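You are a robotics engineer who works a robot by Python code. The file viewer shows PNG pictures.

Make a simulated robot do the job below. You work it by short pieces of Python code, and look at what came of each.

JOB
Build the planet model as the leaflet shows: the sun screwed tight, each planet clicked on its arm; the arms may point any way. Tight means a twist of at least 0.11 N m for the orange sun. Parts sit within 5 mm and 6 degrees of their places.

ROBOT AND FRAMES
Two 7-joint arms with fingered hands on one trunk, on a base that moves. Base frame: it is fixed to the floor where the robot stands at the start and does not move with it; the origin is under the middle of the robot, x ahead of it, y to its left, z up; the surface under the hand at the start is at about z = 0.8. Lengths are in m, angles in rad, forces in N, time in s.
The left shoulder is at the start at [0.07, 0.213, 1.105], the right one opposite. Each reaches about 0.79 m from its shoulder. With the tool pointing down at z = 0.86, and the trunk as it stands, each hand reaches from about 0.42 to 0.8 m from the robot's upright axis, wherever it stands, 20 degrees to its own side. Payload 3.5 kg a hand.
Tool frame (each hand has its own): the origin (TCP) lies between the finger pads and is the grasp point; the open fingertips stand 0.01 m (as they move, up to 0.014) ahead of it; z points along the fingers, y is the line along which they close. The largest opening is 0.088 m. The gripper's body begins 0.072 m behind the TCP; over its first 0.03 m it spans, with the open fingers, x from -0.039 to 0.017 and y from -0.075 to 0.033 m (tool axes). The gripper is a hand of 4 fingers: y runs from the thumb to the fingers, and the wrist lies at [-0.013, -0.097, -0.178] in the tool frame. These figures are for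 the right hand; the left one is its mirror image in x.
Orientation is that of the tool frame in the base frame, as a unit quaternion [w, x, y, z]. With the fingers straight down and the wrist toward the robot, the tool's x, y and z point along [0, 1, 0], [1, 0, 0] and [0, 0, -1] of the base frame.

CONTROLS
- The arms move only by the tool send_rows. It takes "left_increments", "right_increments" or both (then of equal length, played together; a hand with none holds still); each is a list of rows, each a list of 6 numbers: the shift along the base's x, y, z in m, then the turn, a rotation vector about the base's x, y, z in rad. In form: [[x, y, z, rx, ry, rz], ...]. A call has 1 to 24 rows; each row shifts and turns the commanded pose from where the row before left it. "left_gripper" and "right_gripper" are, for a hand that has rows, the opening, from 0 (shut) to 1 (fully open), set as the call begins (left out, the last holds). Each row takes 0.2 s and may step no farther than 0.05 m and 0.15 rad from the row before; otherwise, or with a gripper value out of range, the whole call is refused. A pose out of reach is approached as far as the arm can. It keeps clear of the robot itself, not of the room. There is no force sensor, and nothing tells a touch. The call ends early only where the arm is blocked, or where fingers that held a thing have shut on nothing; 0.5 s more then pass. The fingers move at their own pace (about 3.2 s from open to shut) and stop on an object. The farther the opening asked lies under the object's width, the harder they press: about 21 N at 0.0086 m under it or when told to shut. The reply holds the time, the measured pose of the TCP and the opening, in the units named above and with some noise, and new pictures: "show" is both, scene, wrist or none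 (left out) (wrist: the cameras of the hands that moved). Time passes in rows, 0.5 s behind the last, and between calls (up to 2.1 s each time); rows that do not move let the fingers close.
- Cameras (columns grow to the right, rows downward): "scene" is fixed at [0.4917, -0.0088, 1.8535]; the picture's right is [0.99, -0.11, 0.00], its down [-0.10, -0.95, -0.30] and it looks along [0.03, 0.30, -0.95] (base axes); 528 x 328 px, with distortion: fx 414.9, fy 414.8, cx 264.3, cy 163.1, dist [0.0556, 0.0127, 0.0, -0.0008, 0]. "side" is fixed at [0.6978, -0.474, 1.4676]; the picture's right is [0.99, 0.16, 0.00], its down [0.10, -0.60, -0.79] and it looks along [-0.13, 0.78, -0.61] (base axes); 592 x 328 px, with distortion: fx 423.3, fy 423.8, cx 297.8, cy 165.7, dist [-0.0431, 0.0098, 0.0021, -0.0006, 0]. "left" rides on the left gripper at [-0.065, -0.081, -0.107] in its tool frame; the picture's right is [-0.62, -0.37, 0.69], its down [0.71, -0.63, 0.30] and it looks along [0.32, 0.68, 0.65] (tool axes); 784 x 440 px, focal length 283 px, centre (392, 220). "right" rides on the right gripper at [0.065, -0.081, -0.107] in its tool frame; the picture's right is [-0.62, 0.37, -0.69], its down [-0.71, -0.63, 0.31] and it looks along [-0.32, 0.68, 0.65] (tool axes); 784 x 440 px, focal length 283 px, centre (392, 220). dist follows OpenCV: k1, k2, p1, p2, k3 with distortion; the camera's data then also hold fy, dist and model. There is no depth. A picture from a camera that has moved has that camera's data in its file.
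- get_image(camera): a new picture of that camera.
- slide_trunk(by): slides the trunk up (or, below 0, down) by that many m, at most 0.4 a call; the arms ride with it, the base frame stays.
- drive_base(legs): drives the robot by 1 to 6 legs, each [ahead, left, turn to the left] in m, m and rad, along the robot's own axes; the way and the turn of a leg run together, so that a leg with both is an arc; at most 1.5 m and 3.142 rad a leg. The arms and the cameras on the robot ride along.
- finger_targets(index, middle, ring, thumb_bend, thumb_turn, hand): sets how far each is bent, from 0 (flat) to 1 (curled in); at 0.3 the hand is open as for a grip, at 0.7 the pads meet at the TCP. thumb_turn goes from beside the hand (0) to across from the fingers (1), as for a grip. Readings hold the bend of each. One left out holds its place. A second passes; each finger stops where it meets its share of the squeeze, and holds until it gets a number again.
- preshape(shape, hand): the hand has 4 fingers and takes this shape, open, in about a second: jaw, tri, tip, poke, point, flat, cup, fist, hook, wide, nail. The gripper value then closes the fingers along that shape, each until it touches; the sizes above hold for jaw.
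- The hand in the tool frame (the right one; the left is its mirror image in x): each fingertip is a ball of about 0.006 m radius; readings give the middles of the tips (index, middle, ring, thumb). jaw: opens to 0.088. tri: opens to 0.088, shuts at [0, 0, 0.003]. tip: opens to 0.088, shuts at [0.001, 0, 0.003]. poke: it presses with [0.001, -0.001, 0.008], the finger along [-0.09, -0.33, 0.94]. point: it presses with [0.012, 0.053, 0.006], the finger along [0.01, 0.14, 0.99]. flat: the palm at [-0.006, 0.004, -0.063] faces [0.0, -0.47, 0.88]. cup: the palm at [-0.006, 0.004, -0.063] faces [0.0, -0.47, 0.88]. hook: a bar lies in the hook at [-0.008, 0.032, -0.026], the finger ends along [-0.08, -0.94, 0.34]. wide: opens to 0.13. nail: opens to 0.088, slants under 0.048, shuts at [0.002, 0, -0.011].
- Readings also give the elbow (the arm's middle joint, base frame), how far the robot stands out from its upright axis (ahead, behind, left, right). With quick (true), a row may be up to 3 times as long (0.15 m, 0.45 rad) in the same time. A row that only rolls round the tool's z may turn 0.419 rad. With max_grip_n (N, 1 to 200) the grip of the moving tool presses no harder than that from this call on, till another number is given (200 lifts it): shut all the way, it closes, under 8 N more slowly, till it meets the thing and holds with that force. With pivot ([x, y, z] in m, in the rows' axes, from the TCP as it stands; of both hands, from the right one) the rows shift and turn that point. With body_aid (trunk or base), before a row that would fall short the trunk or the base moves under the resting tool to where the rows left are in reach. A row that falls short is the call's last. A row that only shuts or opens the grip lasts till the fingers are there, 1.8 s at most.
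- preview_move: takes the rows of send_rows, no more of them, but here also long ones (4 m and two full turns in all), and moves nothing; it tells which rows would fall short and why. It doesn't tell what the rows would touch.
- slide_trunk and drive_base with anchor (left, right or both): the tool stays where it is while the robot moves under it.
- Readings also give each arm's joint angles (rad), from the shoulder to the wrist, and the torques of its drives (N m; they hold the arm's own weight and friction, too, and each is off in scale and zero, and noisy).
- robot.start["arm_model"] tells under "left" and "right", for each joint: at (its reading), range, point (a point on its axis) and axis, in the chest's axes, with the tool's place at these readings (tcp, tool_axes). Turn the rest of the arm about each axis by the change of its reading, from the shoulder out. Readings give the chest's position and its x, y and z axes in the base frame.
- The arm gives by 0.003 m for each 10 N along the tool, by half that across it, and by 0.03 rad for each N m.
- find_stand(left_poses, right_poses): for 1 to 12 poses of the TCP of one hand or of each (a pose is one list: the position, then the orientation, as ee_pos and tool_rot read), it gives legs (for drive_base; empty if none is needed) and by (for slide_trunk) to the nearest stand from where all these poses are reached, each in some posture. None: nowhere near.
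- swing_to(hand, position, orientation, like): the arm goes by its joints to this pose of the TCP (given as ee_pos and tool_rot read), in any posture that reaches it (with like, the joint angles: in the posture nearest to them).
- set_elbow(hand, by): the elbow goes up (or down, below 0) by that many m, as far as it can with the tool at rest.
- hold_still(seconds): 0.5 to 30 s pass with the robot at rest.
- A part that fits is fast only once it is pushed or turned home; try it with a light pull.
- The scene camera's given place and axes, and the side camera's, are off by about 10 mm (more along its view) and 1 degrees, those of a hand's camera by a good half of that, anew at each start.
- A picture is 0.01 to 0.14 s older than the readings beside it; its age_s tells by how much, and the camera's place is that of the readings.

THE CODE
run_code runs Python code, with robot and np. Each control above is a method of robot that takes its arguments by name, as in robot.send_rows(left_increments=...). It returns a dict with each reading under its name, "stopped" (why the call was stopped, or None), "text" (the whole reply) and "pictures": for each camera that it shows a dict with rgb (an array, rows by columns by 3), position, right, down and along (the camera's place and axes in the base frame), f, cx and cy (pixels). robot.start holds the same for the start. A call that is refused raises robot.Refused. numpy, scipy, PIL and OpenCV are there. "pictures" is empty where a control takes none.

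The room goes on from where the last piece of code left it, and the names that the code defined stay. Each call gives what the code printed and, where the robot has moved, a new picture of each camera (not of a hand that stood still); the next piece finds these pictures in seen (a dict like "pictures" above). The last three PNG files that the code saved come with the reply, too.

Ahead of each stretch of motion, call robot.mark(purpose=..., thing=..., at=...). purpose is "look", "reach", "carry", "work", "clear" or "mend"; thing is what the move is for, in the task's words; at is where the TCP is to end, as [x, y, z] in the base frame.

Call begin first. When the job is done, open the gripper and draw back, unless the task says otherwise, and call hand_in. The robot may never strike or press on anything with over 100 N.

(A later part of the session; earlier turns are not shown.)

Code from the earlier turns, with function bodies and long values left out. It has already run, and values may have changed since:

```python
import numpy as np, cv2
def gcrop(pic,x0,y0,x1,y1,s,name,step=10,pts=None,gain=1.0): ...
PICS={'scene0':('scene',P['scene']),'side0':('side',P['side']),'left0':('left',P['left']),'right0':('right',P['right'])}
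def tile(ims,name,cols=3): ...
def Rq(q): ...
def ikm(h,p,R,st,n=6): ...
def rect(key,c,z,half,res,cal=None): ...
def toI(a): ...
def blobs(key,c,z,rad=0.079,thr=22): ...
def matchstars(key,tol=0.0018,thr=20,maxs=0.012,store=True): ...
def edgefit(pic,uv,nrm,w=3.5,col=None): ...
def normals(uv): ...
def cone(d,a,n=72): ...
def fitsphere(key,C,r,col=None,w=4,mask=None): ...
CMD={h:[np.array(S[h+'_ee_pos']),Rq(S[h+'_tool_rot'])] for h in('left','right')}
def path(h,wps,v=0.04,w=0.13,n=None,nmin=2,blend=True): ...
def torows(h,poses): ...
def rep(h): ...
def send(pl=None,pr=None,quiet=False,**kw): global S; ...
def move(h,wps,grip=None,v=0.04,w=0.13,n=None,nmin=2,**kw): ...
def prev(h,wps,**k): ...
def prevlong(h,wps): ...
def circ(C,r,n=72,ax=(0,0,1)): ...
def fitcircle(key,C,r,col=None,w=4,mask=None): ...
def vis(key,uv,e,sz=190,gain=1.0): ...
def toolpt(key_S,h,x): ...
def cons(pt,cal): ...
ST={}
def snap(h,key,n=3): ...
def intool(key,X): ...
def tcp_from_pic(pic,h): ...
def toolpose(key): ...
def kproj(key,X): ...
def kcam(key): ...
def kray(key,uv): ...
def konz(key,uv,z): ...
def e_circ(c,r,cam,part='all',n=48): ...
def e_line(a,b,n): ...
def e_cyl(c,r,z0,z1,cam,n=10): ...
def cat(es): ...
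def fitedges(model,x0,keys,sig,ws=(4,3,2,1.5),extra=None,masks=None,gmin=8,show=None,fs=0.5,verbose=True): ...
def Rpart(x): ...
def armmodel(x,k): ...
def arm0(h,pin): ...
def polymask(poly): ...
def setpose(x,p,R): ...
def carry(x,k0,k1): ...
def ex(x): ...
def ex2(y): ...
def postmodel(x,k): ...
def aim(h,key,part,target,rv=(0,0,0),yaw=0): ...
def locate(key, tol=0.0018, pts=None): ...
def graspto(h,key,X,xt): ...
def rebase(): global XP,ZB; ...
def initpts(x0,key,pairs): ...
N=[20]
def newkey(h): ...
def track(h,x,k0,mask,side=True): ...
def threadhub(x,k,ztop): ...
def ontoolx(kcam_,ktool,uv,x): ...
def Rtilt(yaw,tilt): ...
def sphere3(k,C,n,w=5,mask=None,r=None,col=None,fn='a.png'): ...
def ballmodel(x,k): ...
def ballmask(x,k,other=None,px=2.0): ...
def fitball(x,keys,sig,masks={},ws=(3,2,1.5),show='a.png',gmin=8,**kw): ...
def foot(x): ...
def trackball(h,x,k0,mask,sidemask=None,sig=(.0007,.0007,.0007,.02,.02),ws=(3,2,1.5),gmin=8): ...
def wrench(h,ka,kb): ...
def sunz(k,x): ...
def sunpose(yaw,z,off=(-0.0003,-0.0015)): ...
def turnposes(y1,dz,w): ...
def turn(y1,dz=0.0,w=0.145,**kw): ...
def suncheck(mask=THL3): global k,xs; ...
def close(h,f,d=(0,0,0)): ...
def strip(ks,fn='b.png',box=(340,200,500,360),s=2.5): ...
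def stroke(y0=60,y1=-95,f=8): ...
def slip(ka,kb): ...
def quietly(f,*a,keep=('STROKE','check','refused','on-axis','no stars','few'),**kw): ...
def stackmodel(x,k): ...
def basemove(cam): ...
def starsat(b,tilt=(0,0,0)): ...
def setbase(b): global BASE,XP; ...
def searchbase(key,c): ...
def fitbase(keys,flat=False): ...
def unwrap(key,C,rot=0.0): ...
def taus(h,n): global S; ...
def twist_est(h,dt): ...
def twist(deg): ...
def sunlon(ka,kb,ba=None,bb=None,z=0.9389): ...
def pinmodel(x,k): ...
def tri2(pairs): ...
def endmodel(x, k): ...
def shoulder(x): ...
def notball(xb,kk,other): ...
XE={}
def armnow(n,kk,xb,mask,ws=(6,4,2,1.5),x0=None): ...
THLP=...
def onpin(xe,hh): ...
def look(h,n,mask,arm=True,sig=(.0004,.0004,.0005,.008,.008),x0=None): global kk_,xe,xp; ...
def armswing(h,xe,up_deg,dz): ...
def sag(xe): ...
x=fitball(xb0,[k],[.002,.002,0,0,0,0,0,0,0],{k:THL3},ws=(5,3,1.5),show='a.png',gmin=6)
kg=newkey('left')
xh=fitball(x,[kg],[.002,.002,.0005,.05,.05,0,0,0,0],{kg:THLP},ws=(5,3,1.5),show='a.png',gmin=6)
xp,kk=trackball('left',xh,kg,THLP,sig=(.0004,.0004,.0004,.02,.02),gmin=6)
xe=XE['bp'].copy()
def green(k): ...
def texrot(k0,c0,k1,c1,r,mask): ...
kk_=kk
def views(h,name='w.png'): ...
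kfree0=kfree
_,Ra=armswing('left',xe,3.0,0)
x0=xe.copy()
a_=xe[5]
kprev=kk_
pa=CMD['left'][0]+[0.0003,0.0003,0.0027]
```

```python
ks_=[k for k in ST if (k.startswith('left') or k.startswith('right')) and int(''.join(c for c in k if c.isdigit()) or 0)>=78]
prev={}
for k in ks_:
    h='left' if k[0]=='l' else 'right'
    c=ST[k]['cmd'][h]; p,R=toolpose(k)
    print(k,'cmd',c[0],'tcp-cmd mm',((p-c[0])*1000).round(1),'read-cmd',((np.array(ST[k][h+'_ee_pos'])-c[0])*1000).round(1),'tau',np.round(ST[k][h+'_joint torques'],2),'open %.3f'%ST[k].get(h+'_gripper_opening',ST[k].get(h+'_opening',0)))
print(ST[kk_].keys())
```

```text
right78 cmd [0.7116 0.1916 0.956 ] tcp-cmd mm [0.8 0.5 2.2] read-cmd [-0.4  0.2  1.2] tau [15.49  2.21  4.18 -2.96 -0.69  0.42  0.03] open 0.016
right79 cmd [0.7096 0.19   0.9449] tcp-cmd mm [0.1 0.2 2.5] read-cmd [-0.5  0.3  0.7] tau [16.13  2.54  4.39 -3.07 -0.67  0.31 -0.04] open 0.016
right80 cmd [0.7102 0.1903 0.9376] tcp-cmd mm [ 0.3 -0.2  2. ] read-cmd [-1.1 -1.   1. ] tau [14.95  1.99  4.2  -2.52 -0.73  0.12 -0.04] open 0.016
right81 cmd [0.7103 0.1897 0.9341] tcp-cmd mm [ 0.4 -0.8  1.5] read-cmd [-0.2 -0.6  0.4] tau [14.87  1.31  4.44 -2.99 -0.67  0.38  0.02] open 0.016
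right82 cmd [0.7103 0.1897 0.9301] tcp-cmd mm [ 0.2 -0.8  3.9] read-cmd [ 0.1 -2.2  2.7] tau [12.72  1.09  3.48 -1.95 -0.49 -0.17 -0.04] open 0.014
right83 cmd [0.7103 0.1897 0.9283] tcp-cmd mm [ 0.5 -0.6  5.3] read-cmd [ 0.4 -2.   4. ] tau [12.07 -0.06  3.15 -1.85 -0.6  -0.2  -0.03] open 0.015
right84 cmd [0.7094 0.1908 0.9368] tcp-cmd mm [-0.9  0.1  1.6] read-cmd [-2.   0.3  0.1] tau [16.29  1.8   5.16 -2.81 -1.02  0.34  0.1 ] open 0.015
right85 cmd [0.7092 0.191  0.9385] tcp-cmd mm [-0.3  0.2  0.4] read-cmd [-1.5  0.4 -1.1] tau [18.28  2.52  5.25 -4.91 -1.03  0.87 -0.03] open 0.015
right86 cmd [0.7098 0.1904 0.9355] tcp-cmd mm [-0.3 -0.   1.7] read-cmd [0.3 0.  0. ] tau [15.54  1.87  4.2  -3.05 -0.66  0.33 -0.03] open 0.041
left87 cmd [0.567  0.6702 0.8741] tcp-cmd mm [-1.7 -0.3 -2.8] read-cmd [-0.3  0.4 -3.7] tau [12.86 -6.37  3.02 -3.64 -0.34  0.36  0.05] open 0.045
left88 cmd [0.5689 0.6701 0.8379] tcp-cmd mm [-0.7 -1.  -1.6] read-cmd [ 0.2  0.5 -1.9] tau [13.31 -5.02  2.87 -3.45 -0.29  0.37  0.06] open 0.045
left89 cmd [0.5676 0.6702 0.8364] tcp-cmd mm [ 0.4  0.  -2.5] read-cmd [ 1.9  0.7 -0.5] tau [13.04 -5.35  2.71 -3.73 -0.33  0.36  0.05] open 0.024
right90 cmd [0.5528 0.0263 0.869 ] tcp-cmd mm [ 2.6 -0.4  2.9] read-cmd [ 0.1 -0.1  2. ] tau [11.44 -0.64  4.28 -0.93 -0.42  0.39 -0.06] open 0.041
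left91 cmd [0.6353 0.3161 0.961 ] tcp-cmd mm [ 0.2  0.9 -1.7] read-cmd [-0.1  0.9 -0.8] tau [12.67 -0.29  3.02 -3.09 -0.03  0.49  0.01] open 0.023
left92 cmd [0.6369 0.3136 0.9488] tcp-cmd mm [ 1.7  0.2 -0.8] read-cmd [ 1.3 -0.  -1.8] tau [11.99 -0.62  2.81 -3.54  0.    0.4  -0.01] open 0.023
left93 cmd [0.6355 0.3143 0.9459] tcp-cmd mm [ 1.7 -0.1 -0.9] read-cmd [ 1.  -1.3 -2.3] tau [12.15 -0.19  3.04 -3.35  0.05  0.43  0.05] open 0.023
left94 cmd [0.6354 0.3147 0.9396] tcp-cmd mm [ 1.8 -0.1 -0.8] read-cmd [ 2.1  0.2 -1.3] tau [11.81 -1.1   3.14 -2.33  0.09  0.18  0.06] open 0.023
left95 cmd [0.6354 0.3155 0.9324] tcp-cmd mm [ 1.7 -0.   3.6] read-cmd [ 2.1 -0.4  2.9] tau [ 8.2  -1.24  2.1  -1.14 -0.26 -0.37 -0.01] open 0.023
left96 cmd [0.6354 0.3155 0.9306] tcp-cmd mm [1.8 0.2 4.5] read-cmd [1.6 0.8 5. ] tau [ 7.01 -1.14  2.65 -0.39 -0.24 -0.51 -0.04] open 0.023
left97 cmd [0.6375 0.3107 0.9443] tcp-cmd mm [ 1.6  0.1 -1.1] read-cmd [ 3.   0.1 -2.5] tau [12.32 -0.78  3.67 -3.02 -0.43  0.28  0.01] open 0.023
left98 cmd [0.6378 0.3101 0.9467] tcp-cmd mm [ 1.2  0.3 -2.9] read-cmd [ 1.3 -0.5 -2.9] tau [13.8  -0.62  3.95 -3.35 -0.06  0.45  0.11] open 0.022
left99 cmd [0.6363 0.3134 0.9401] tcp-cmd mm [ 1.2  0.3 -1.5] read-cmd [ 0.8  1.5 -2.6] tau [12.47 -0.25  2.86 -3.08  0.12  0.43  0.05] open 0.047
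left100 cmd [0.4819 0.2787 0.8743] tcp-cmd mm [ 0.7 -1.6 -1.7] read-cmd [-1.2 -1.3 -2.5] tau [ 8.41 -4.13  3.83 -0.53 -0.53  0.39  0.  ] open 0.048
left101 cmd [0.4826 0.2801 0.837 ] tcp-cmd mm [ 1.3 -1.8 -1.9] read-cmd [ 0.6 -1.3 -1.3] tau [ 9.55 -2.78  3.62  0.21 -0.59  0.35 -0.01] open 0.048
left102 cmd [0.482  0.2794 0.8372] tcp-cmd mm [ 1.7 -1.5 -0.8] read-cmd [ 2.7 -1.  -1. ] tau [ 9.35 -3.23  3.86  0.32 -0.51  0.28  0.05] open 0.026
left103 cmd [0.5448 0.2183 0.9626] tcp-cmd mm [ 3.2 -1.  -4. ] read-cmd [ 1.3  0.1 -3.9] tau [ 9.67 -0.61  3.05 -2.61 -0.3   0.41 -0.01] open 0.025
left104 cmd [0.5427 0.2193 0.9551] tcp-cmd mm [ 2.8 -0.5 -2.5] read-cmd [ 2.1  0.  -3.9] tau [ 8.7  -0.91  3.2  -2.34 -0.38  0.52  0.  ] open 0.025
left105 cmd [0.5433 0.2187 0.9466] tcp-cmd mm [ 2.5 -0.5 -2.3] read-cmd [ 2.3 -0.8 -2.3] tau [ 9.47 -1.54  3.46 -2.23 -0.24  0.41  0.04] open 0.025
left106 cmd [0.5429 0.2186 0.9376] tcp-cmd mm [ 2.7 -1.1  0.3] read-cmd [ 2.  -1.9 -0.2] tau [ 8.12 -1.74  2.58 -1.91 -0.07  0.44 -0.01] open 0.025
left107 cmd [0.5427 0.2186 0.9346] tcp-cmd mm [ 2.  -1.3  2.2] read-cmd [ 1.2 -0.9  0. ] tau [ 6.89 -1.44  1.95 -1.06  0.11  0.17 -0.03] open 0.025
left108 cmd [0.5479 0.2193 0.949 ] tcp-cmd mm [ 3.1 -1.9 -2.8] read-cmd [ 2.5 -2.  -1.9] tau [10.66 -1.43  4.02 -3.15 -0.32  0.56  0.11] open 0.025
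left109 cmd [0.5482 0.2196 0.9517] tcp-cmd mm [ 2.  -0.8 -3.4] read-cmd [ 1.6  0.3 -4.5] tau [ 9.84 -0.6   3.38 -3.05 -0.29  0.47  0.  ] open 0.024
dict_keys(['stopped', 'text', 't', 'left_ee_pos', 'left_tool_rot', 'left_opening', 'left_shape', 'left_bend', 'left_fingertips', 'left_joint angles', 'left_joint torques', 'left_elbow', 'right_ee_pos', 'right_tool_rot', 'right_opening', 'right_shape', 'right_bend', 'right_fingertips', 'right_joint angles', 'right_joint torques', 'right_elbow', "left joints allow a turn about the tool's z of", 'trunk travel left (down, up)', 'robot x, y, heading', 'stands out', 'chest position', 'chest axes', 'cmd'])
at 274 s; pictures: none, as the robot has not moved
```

```python
r=robot.get_image(camera='left'); print([k for k in r.keys()])
rs=[robot.get_image(camera='side') for _ in range(3)]
print([q.get('left_joint torques') for q in rs])
xq=xh.copy(); kq=kg; xa=XE['bp'].copy()
RES={}
for k in ['left103','left104','left105','left106','left107','left108','left109']:
    xq=fitball(carry(xq,kq,k),[k],[.0004,.0004,.0004,.02,.02,0,0,0,0],{k:THLP},verbose=False,gmin=6,show=None); kq=k
    if k=='left108': xa[3:5]+=np.radians(3.8)*np.array([np.sin(xa[5]),-np.cos(xa[5])])
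    xa[:3]=XE['bp'][:3]
    xa=fitedges(endmodel,xa,[k],[.0003,.0003,.0004,.04,.04,.03]+[0]*7,ws=(6,4,2,1.5),gmin=10,masks={k:notball(xq,k,THLP)},show=None,verbose=False)
    t=texrot('left101',x[:3],k,xq[:3],0.0168,THLP)
    RES[k]=(xq.copy(),xa.copy())
    print(k,'planet tex',np.degrees(t[:3]).round(1),'neck',np.degrees(xq[3:5]).round(1),'arm',np.degrees(xa[3:6]).round(1),'gap',(1000*Rpart(xa).T@(foot(xq)-shoulder(xa))).round(1),'hub',xa[:3])
tile([gcrop(PICS['side%d'%i][1],262,148,352,212,6,None,20,None,1.2) for i in range(104,110)],'s.png',3)
tile([gcrop(PICS['left%d'%i][1],370,200,520,325,4,None,20,None,1.2) for i in range(104,110)],'w.png',3)
```

```text
['stopped', 'text', 'taken', 'pictures']
[None, None, None]
left103 planet tex [-0.   0.2  0.1] neck [1.3 1.1] arm [  -0.8   -1.2 -173.4] gap [-1.3  0.9 18. ] hub [0.6752 0.2321 0.8541]
left104 planet tex [-0.7 -1.9  0. ] neck [ 0.5 -0.4] arm [  -0.7   -1.4 -173.4] gap [ 0.2 -0.5 12.6] hub [0.6751 0.2321 0.8541]
left105 planet tex [-0.2 -2.4  0.2] neck [-0.2 -0.4] arm [  -0.6   -1.5 -173.4] gap [0.  0.2 4.5] hub [0.6752 0.2322 0.8541]
left106 planet tex [ 0.2 -3.6 -3.4] neck [-0.3 -0.1] arm [  -0.4   -2.2 -173.6] gap [-0.2  0.2 -0. ] hub [0.6752 0.2321 0.8541]
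left107 planet tex [ 1.3 -4.3 -2.8] neck [-0.3 -0. ] arm [   0.    -3.  -173.6] gap [0.  0.1 0.9] hub [0.6752 0.2321 0.8541]
left108 planet tex [ 0.7 -0.7 -0.6] neck [-1.7  3.6] arm [  -1.2    1.2 -172.5] gap [0.4 0.1 0.6] hub [0.6752 0.2321 0.8541]
left109 planet tex [-2.2 -0.2  0.6] neck [-2.1  3.9] arm [  -1.1    0.2 -172.6] gap [ 0.1 -0.4  4.7] hub [0.6752 0.2321 0.8541]
at 274 s; pictures: s.png, w.png
```

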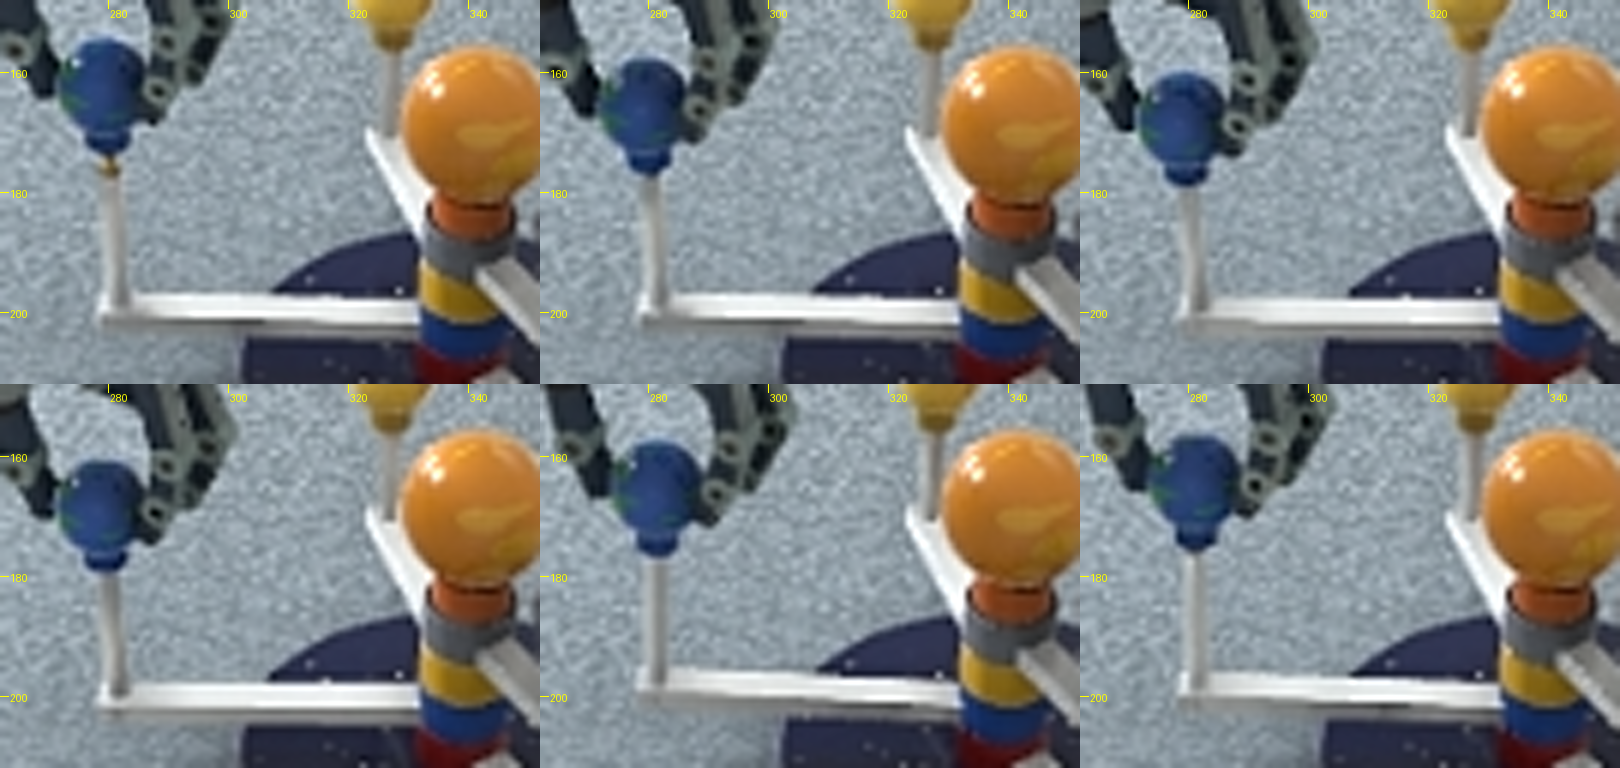

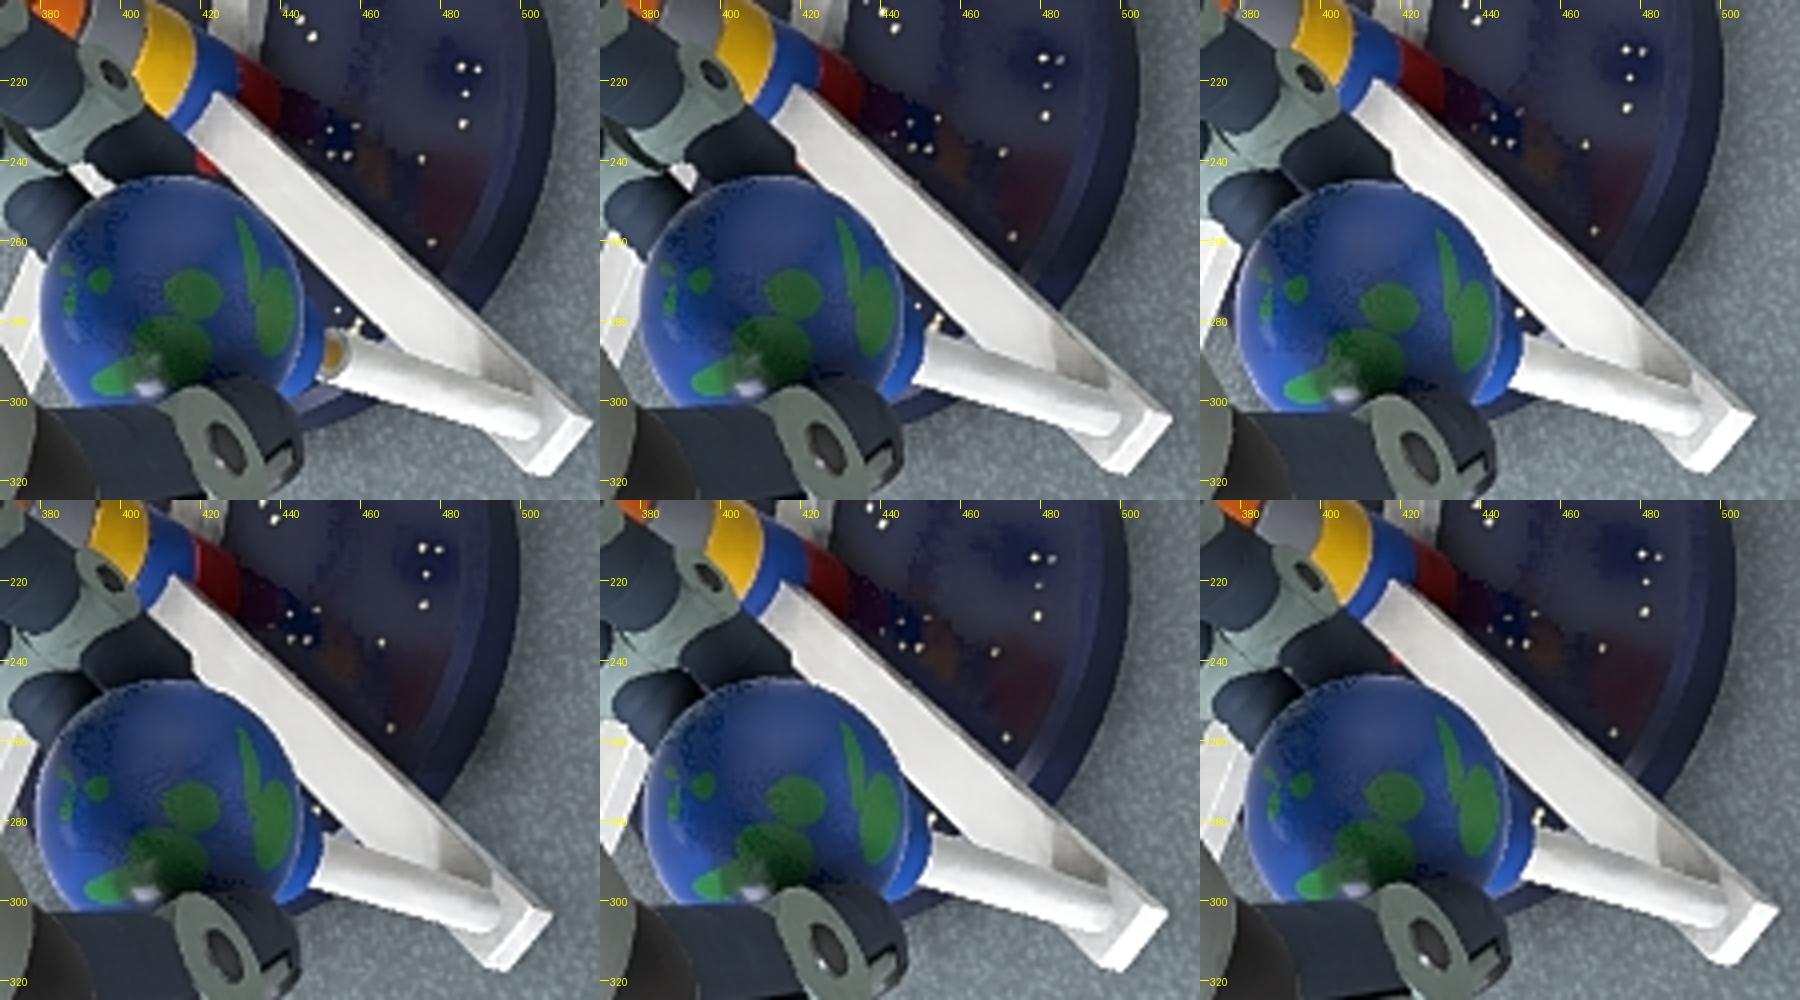

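```python
xr=XE['bp'].copy(); xr[5]=xe[5]
pa,Ra=aim('left',kk_,foot(xp),onpin(xr,0.021),np.radians([0.8,-3.3,0])); c=CMD['left'][0].copy(); print(pa-c)
robot.mark(purpose='mend',thing='blue planet',at=[float(v) for v in pa])
move('left',[(c+[0,-0.0003,0.006],None,0.006),(pa,Ra,0.006)],n=4,quiet=True)
xe=xr
rel,w=look('left','bp',THLP,sig=(.0005,.0005,.0005,.02,.02)); views('left'); print(sag(xe))
print('tex',np.degrees(texrot('left101',x[:3],kk_,xp[:3],0.0168,THLP)[:3]))
```

```text
[-0.0035 -0.0019  0.0129]
NOTE ["left joints allow a turn about the tool's z of: [3.142, -1.92]"]
left110 stars 16 shift [-0.0015 -0.0003]
  extra [ 0.0016  0.0001 -0.0001  0.0005  0.0002  0.0002] rms px 0.18339300262709793
>> left110 centre [0.5482 0.2157 0.9595] tilt deg [-0.5 -0.6] foot [0.5484 0.2155 0.9359] in tool [-0.0007 -0.0003  0.0027] tcp [0.5484 0.2164 0.9622] tcp-cmd [ 0.0037 -0.0014 -0.0025]
   wrench on hand [ 0.7 -0.1 -1. ] [-0.02 -0.04 -0.09] dtau [-0.07  0.14  0.21 -0.11  0.1  -0.07  0.06]
   arm tilt [-0.3 -1.8] dir -172.9 shoulder [0.5462 0.2166 0.9121] foot in pin frame mm [-2.8  1.6 23.8]
1.731339961500285
tex [-2.068  -2.5446  0.9494]
at 276 s; pictures: scene, left, side, a.png, w.png
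```

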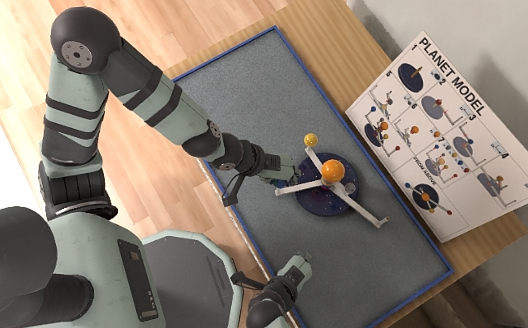

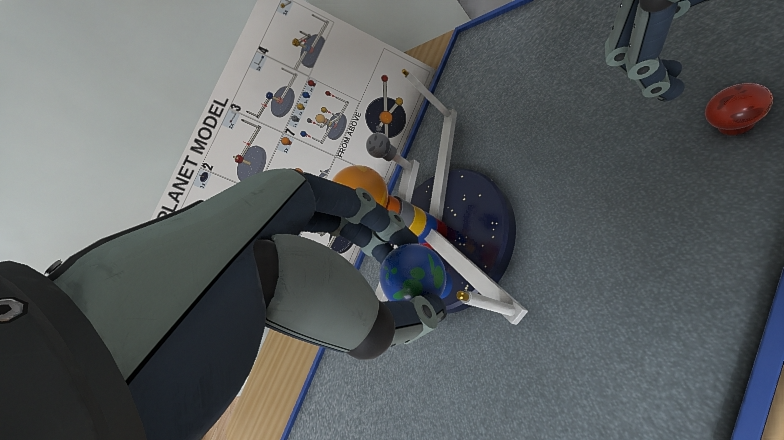

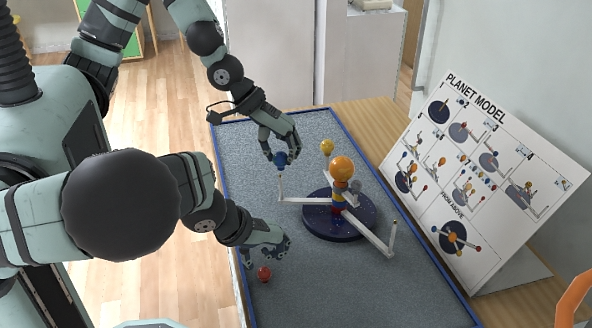

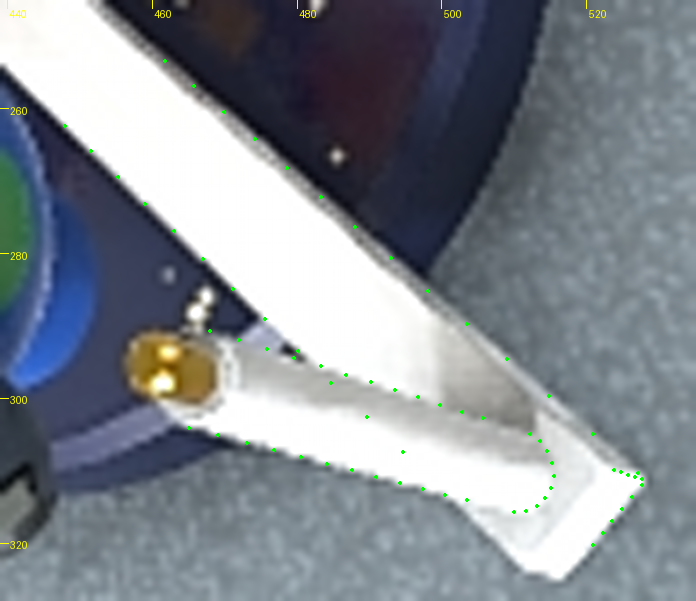

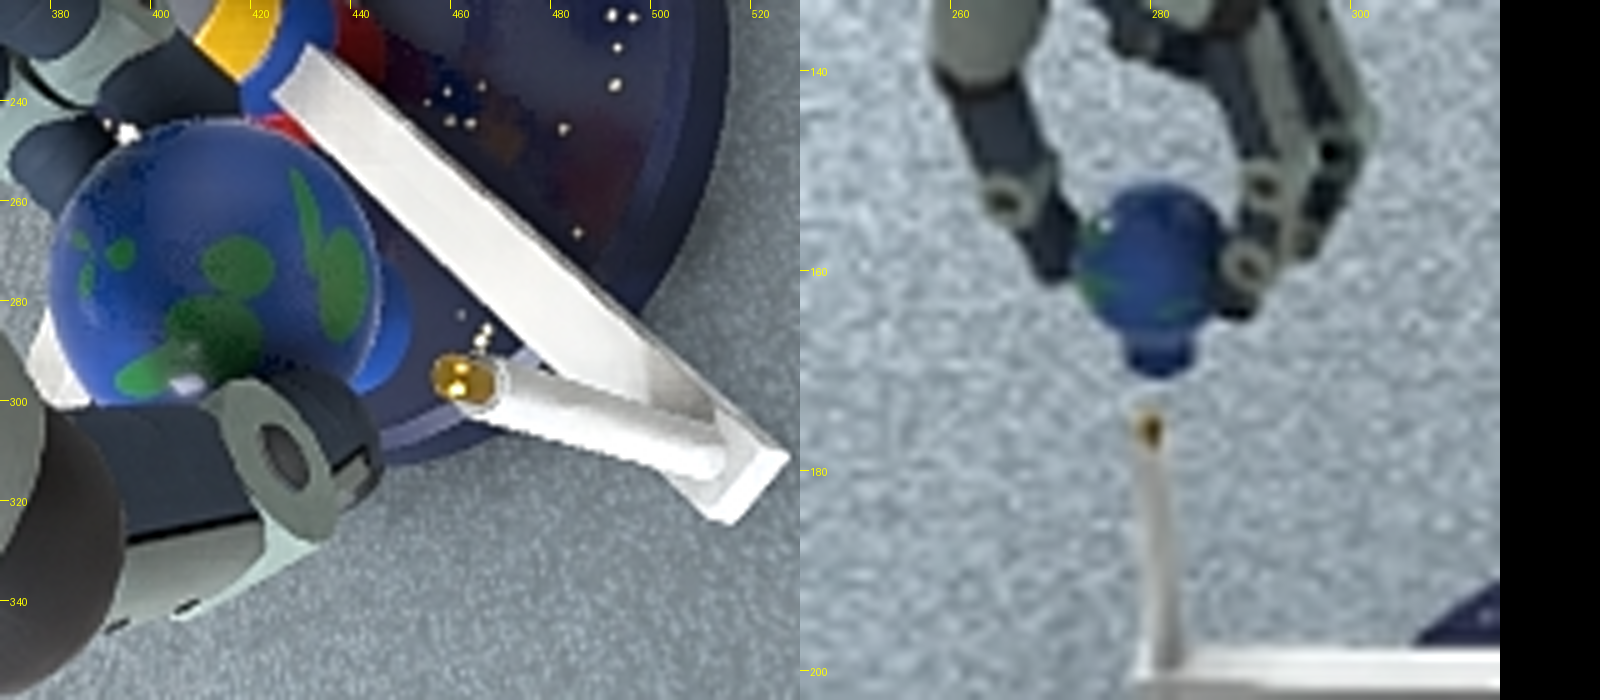

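```python
pa,Ra=aim('left',kk_,foot(xp),onpin(xe,0.0100),np.radians([0.6,-0.8,0])); c=CMD['left'][0].copy(); print(pa-c)
robot.mark(purpose='carry',thing='blue planet',at=[float(pa[0]),float(pa[1]),float(pa[2]-0.006)])
move('left',[(pa,Ra)],n=3,quiet=True)
rel,w=look('left','bp',THLP,sig=(.0002,)*3+(.005,.005)); views('left'); print(sag(xe)); kfree=kk_
print('tex',np.degrees(texrot('left101',x[:3],kk_,xp[:3],0.0168,THLP)[:3]))
```

```text
[-0.0029  0.0009 -0.0139]
NOTE ["left joints allow a turn about the tool's z of: [3.142, -1.92]"]
left111 stars 16 shift [-0.0003 -0.    ]
  extra [ 0.0006 -0.0001 -0.0001  0.0008  0.0003 -0.    ] rms px 0.21957849354689446
>> left111 centre [0.5443 0.2163 0.9463] tilt deg [-0.1 -1.4] foot [0.5448 0.2163 0.9228] in tool [-0.0007 -0.0003  0.0027] tcp [0.5444 0.2171 0.949 ] tcp-cmd [ 0.0027 -0.0016 -0.0018]
   wrench on hand [ 0.8 -0.4 -1. ] [0.04 0.01 0.01] dtau [ 0.22  0.71 -0.08  0.06  0.01 -0.01  0.01]
   arm tilt [-0.3 -2. ] dir -172.8 shoulder [0.546  0.2165 0.9117] foot in pin frame mm [ 0.8  0.2 11.1]
1.915925654417149
tex [-1.9307 -3.213   0.4927]
at 277 s; pictures: scene, left, side, a.png, w.png
```

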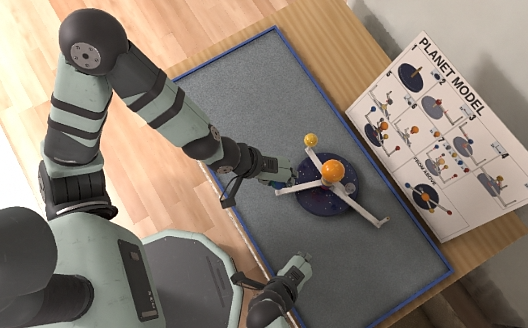

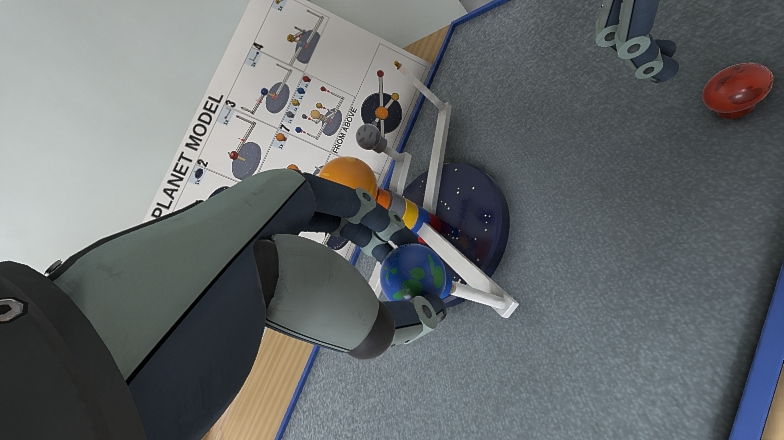

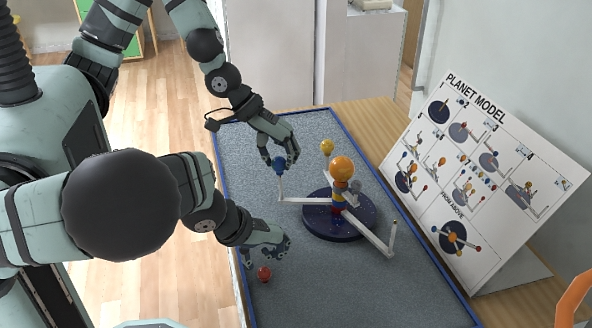

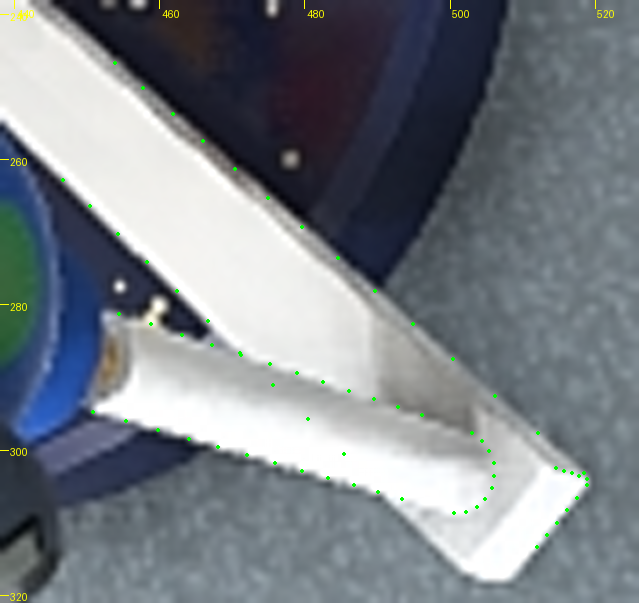

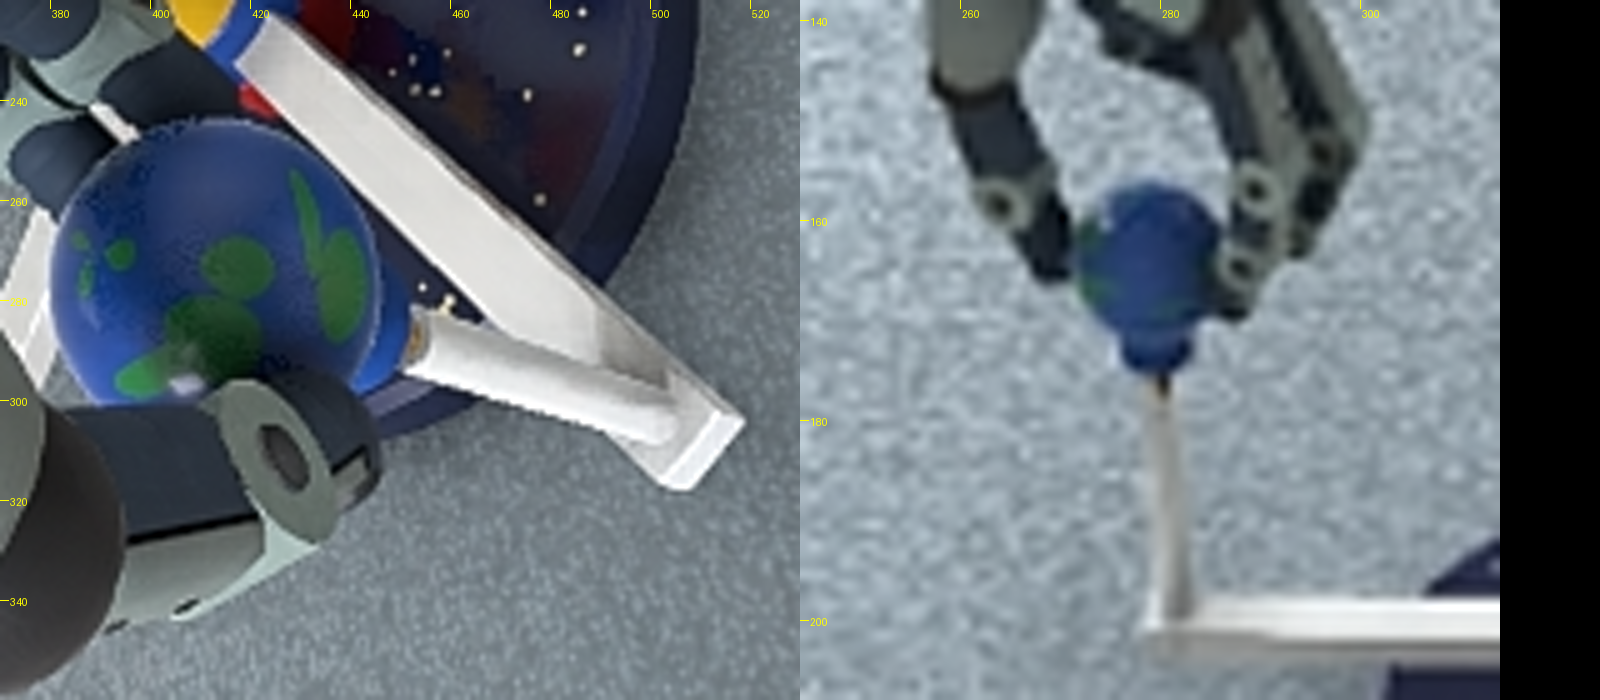

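```python
pa,Ra=aim('left',kk_,foot(xp),onpin(xe,0.003)); c=CMD['left'][0].copy(); pa[0]-=0.0003; print(pa-c)
robot.mark(purpose='work',thing='blue planet',at=[float(pa[0]),float(pa[1]),float(pa[2]-0.006)])
move('left',[(np.r_[pa[:2],c[2]-0.0025],None),(pa,None)],n=3,quiet=True)
rel,w=look('left','bp',THLP); views('left'); print(sag(xe))
print('tex',np.degrees(texrot('left101',x[:3],kk_,xp[:3],0.0168,THLP)[:3]))
if np.hypot(*rel[:2])<0.001 and rel[2]<0.0055:
    move('left',[(CMD['left'][0]+[0,0,-0.002],None)],n=1,quiet=True)
    rel,w=look('left','bp',THLP); views('left','w2.png'); print(sag(xe))
    print('tex',np.degrees(texrot('left101',x[:3],kk_,xp[:3],0.0168,THLP)[:3]))
```

```text
[ 0.0007  0.0003 -0.0081]
NOTE ["left joints allow a turn about the tool's z of: [3.142, -4.014]"]
left112 stars 17 shift [-0.0027 -0.    ]
  extra [ 0.0012 -0.0001  0.0009 -0.0001 -0.0015 -0.0002] rms px 0.18869371070235724
>> left112 centre [0.5452 0.2171 0.9373] tilt deg [-0.2 -1.6] foot [0.5459 0.217  0.9137] in tool [-0.0003 -0.0005  0.0027] tcp [0.5455 0.2173 0.94  ] tcp-cmd [ 0.003  -0.0016 -0.0027]
   wrench on hand [-2.8  0.7  3.6] [-0.02  0.02  0.04] dtau [-0.78 -0.7  -0.28 -0.14 -0.08  0.1  -0.03]
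   arm tilt [-0.6 -1.8] dir -173.1 shoulder [0.5461 0.2175 0.9122] foot in pin frame mm [0.3 0.5 1.5]
1.6847255017944835
tex [-1.9863 -3.7443 -1.628 ]
NOTE ["left joints allow a turn about the tool's z of: [3.142, -4.014]"]
left113 stars 15 shift [-0.0008 -0.0001]
  extra [ 0.001   0.0002 -0.0003  0.0001  0.      0.    ] rms px 0.18569547175401407
>> left113 centre [0.5448 0.2178 0.9355] tilt deg [-0.1 -1.8] foot [0.5455 0.2178 0.912 ] in tool [-0.0001 -0.0005  0.0027] tcp [0.5451 0.2179 0.9382] tcp-cmd [ 0.0026 -0.001  -0.0025]
   wrench on hand [-0.9  0.3  4. ] [-0.    0.08  0.04] dtau [-1.47 -0.04 -0.53  0.83  0.07 -0.15 -0.06]
   arm tilt [-0.6 -2.1] dir -173.1 shoulder [0.5458 0.2175 0.9114] foot in pin frame mm [ 0.2 -0.2  0.5]
2.0319403921483277
tex [-2.0454 -3.4262 -0.9855]
at 278 s; pictures: scene, left, side, w.png, a.png, w2.png
```

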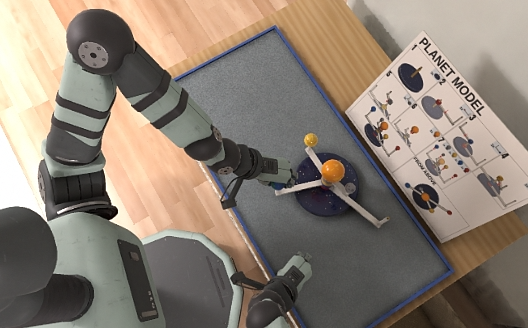

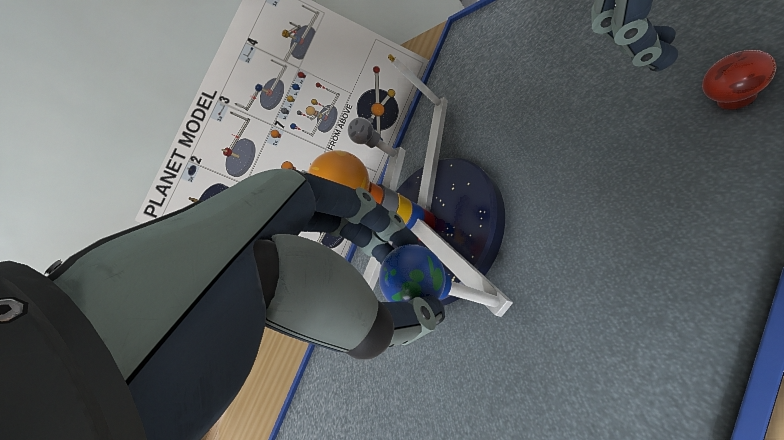

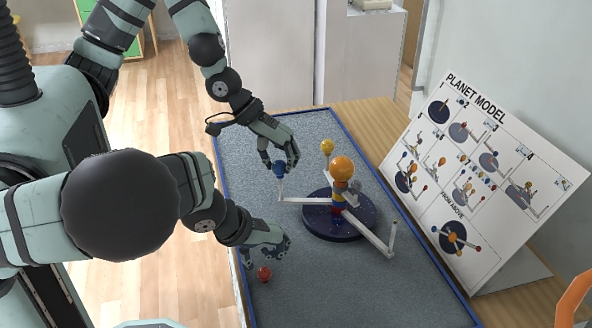

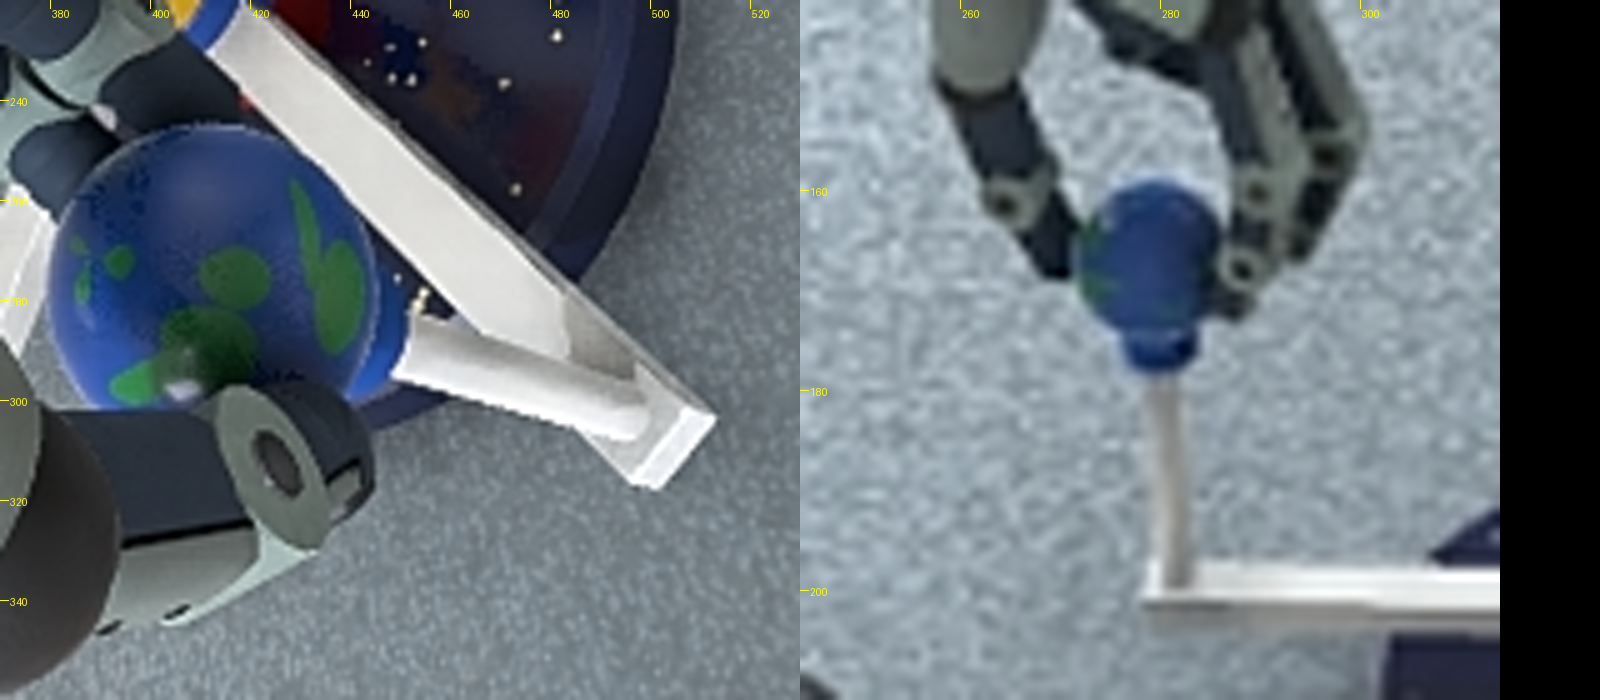

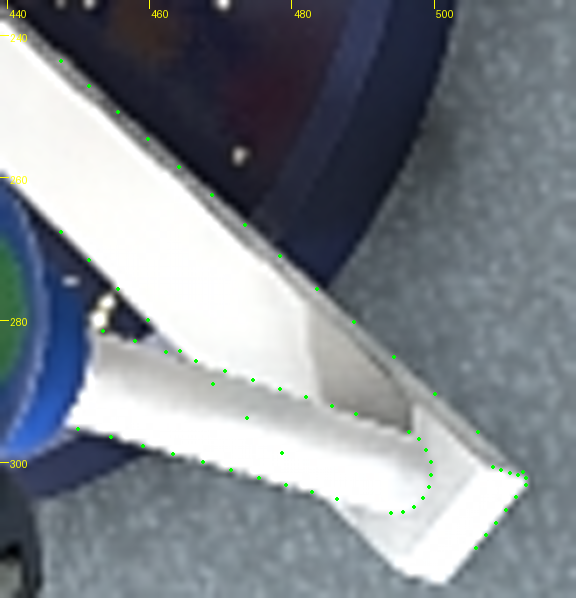

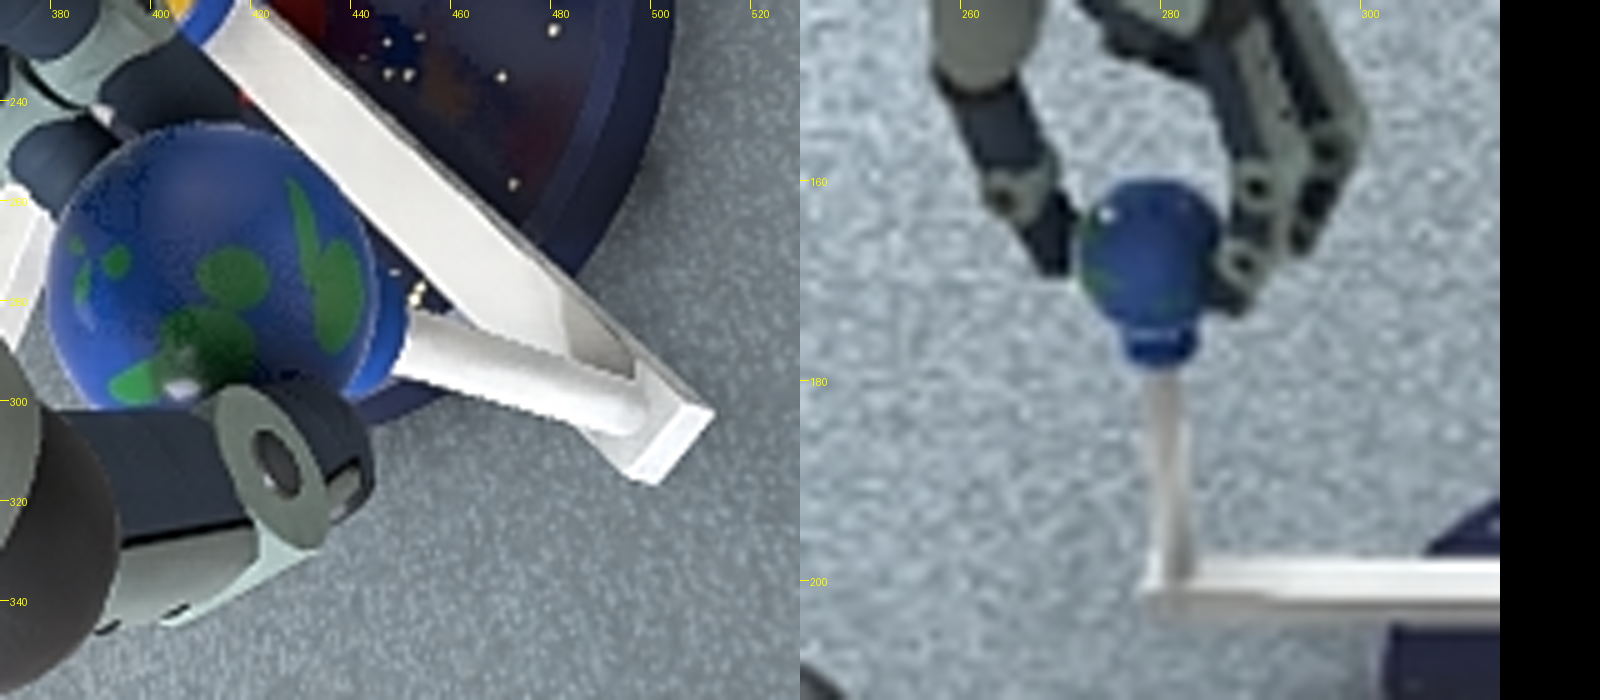

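```python
CREST=[c.copy() for c in CMD['left']]; krest=kk_
_,Ra=armswing('left',xe,-1.0,0)
pa=CMD['left'][0]+[-0.0016,-0.0002,-0.0112]
move('left',[(pa,Ra)],n=5,quiet=True,max_grip_n=20)
x0=xe.copy(); a_=xe[5]; x0[3:5]+=np.radians(-1.2)*np.array([np.sin(a_),-np.cos(a_)])
rel,w=look('left','bp',THLP,x0=x0); views('left'); print(sag(xe))
print('tex',np.degrees(texrot('left101',x[:3],kk_,xp[:3],0.0168,THLP)[:3]))
tile([gcrop(PICS['side%d'%i][1],262,135,410,260,5,None,20,None,1.2) for i in (N[0]-1,N[0])],'s.png',2)
```

```text
NOTE ["left joints allow a turn about the tool's z of: [3.142, -3.84]"]
left114 stars 16 shift [-0.0006 -0.0003]
  extra [ 0.0006  0.0002  0.0001  0.0004  0.0004 -0.0002] rms px 0.18960884293270314
>> left114 centre [0.5433 0.2171 0.9318] tilt deg [ 0.1 -3.4] foot [0.5447 0.2171 0.9083] in tool [0.0001 0.0002 0.0017] tcp [0.5429 0.2171 0.9335] tcp-cmd [ 0.002  -0.0016  0.004 ]
   wrench on hand [-3.4 -0.6 14.9] [-0.    0.07  0.04] dtau [-5.12 -1.08 -2.83  2.01  0.8  -0.94 -0.16]
   arm tilt [-0.2 -3.6] dir -173.3 shoulder [0.5443 0.2176 0.9079] foot in pin frame mm [-0.3  0.5  0.4]
3.5735631786728974
tex [-0.4648 -2.9963 -1.0094]
at 279 s; pictures: scene, left, side, a.png, w.png, s.png
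```

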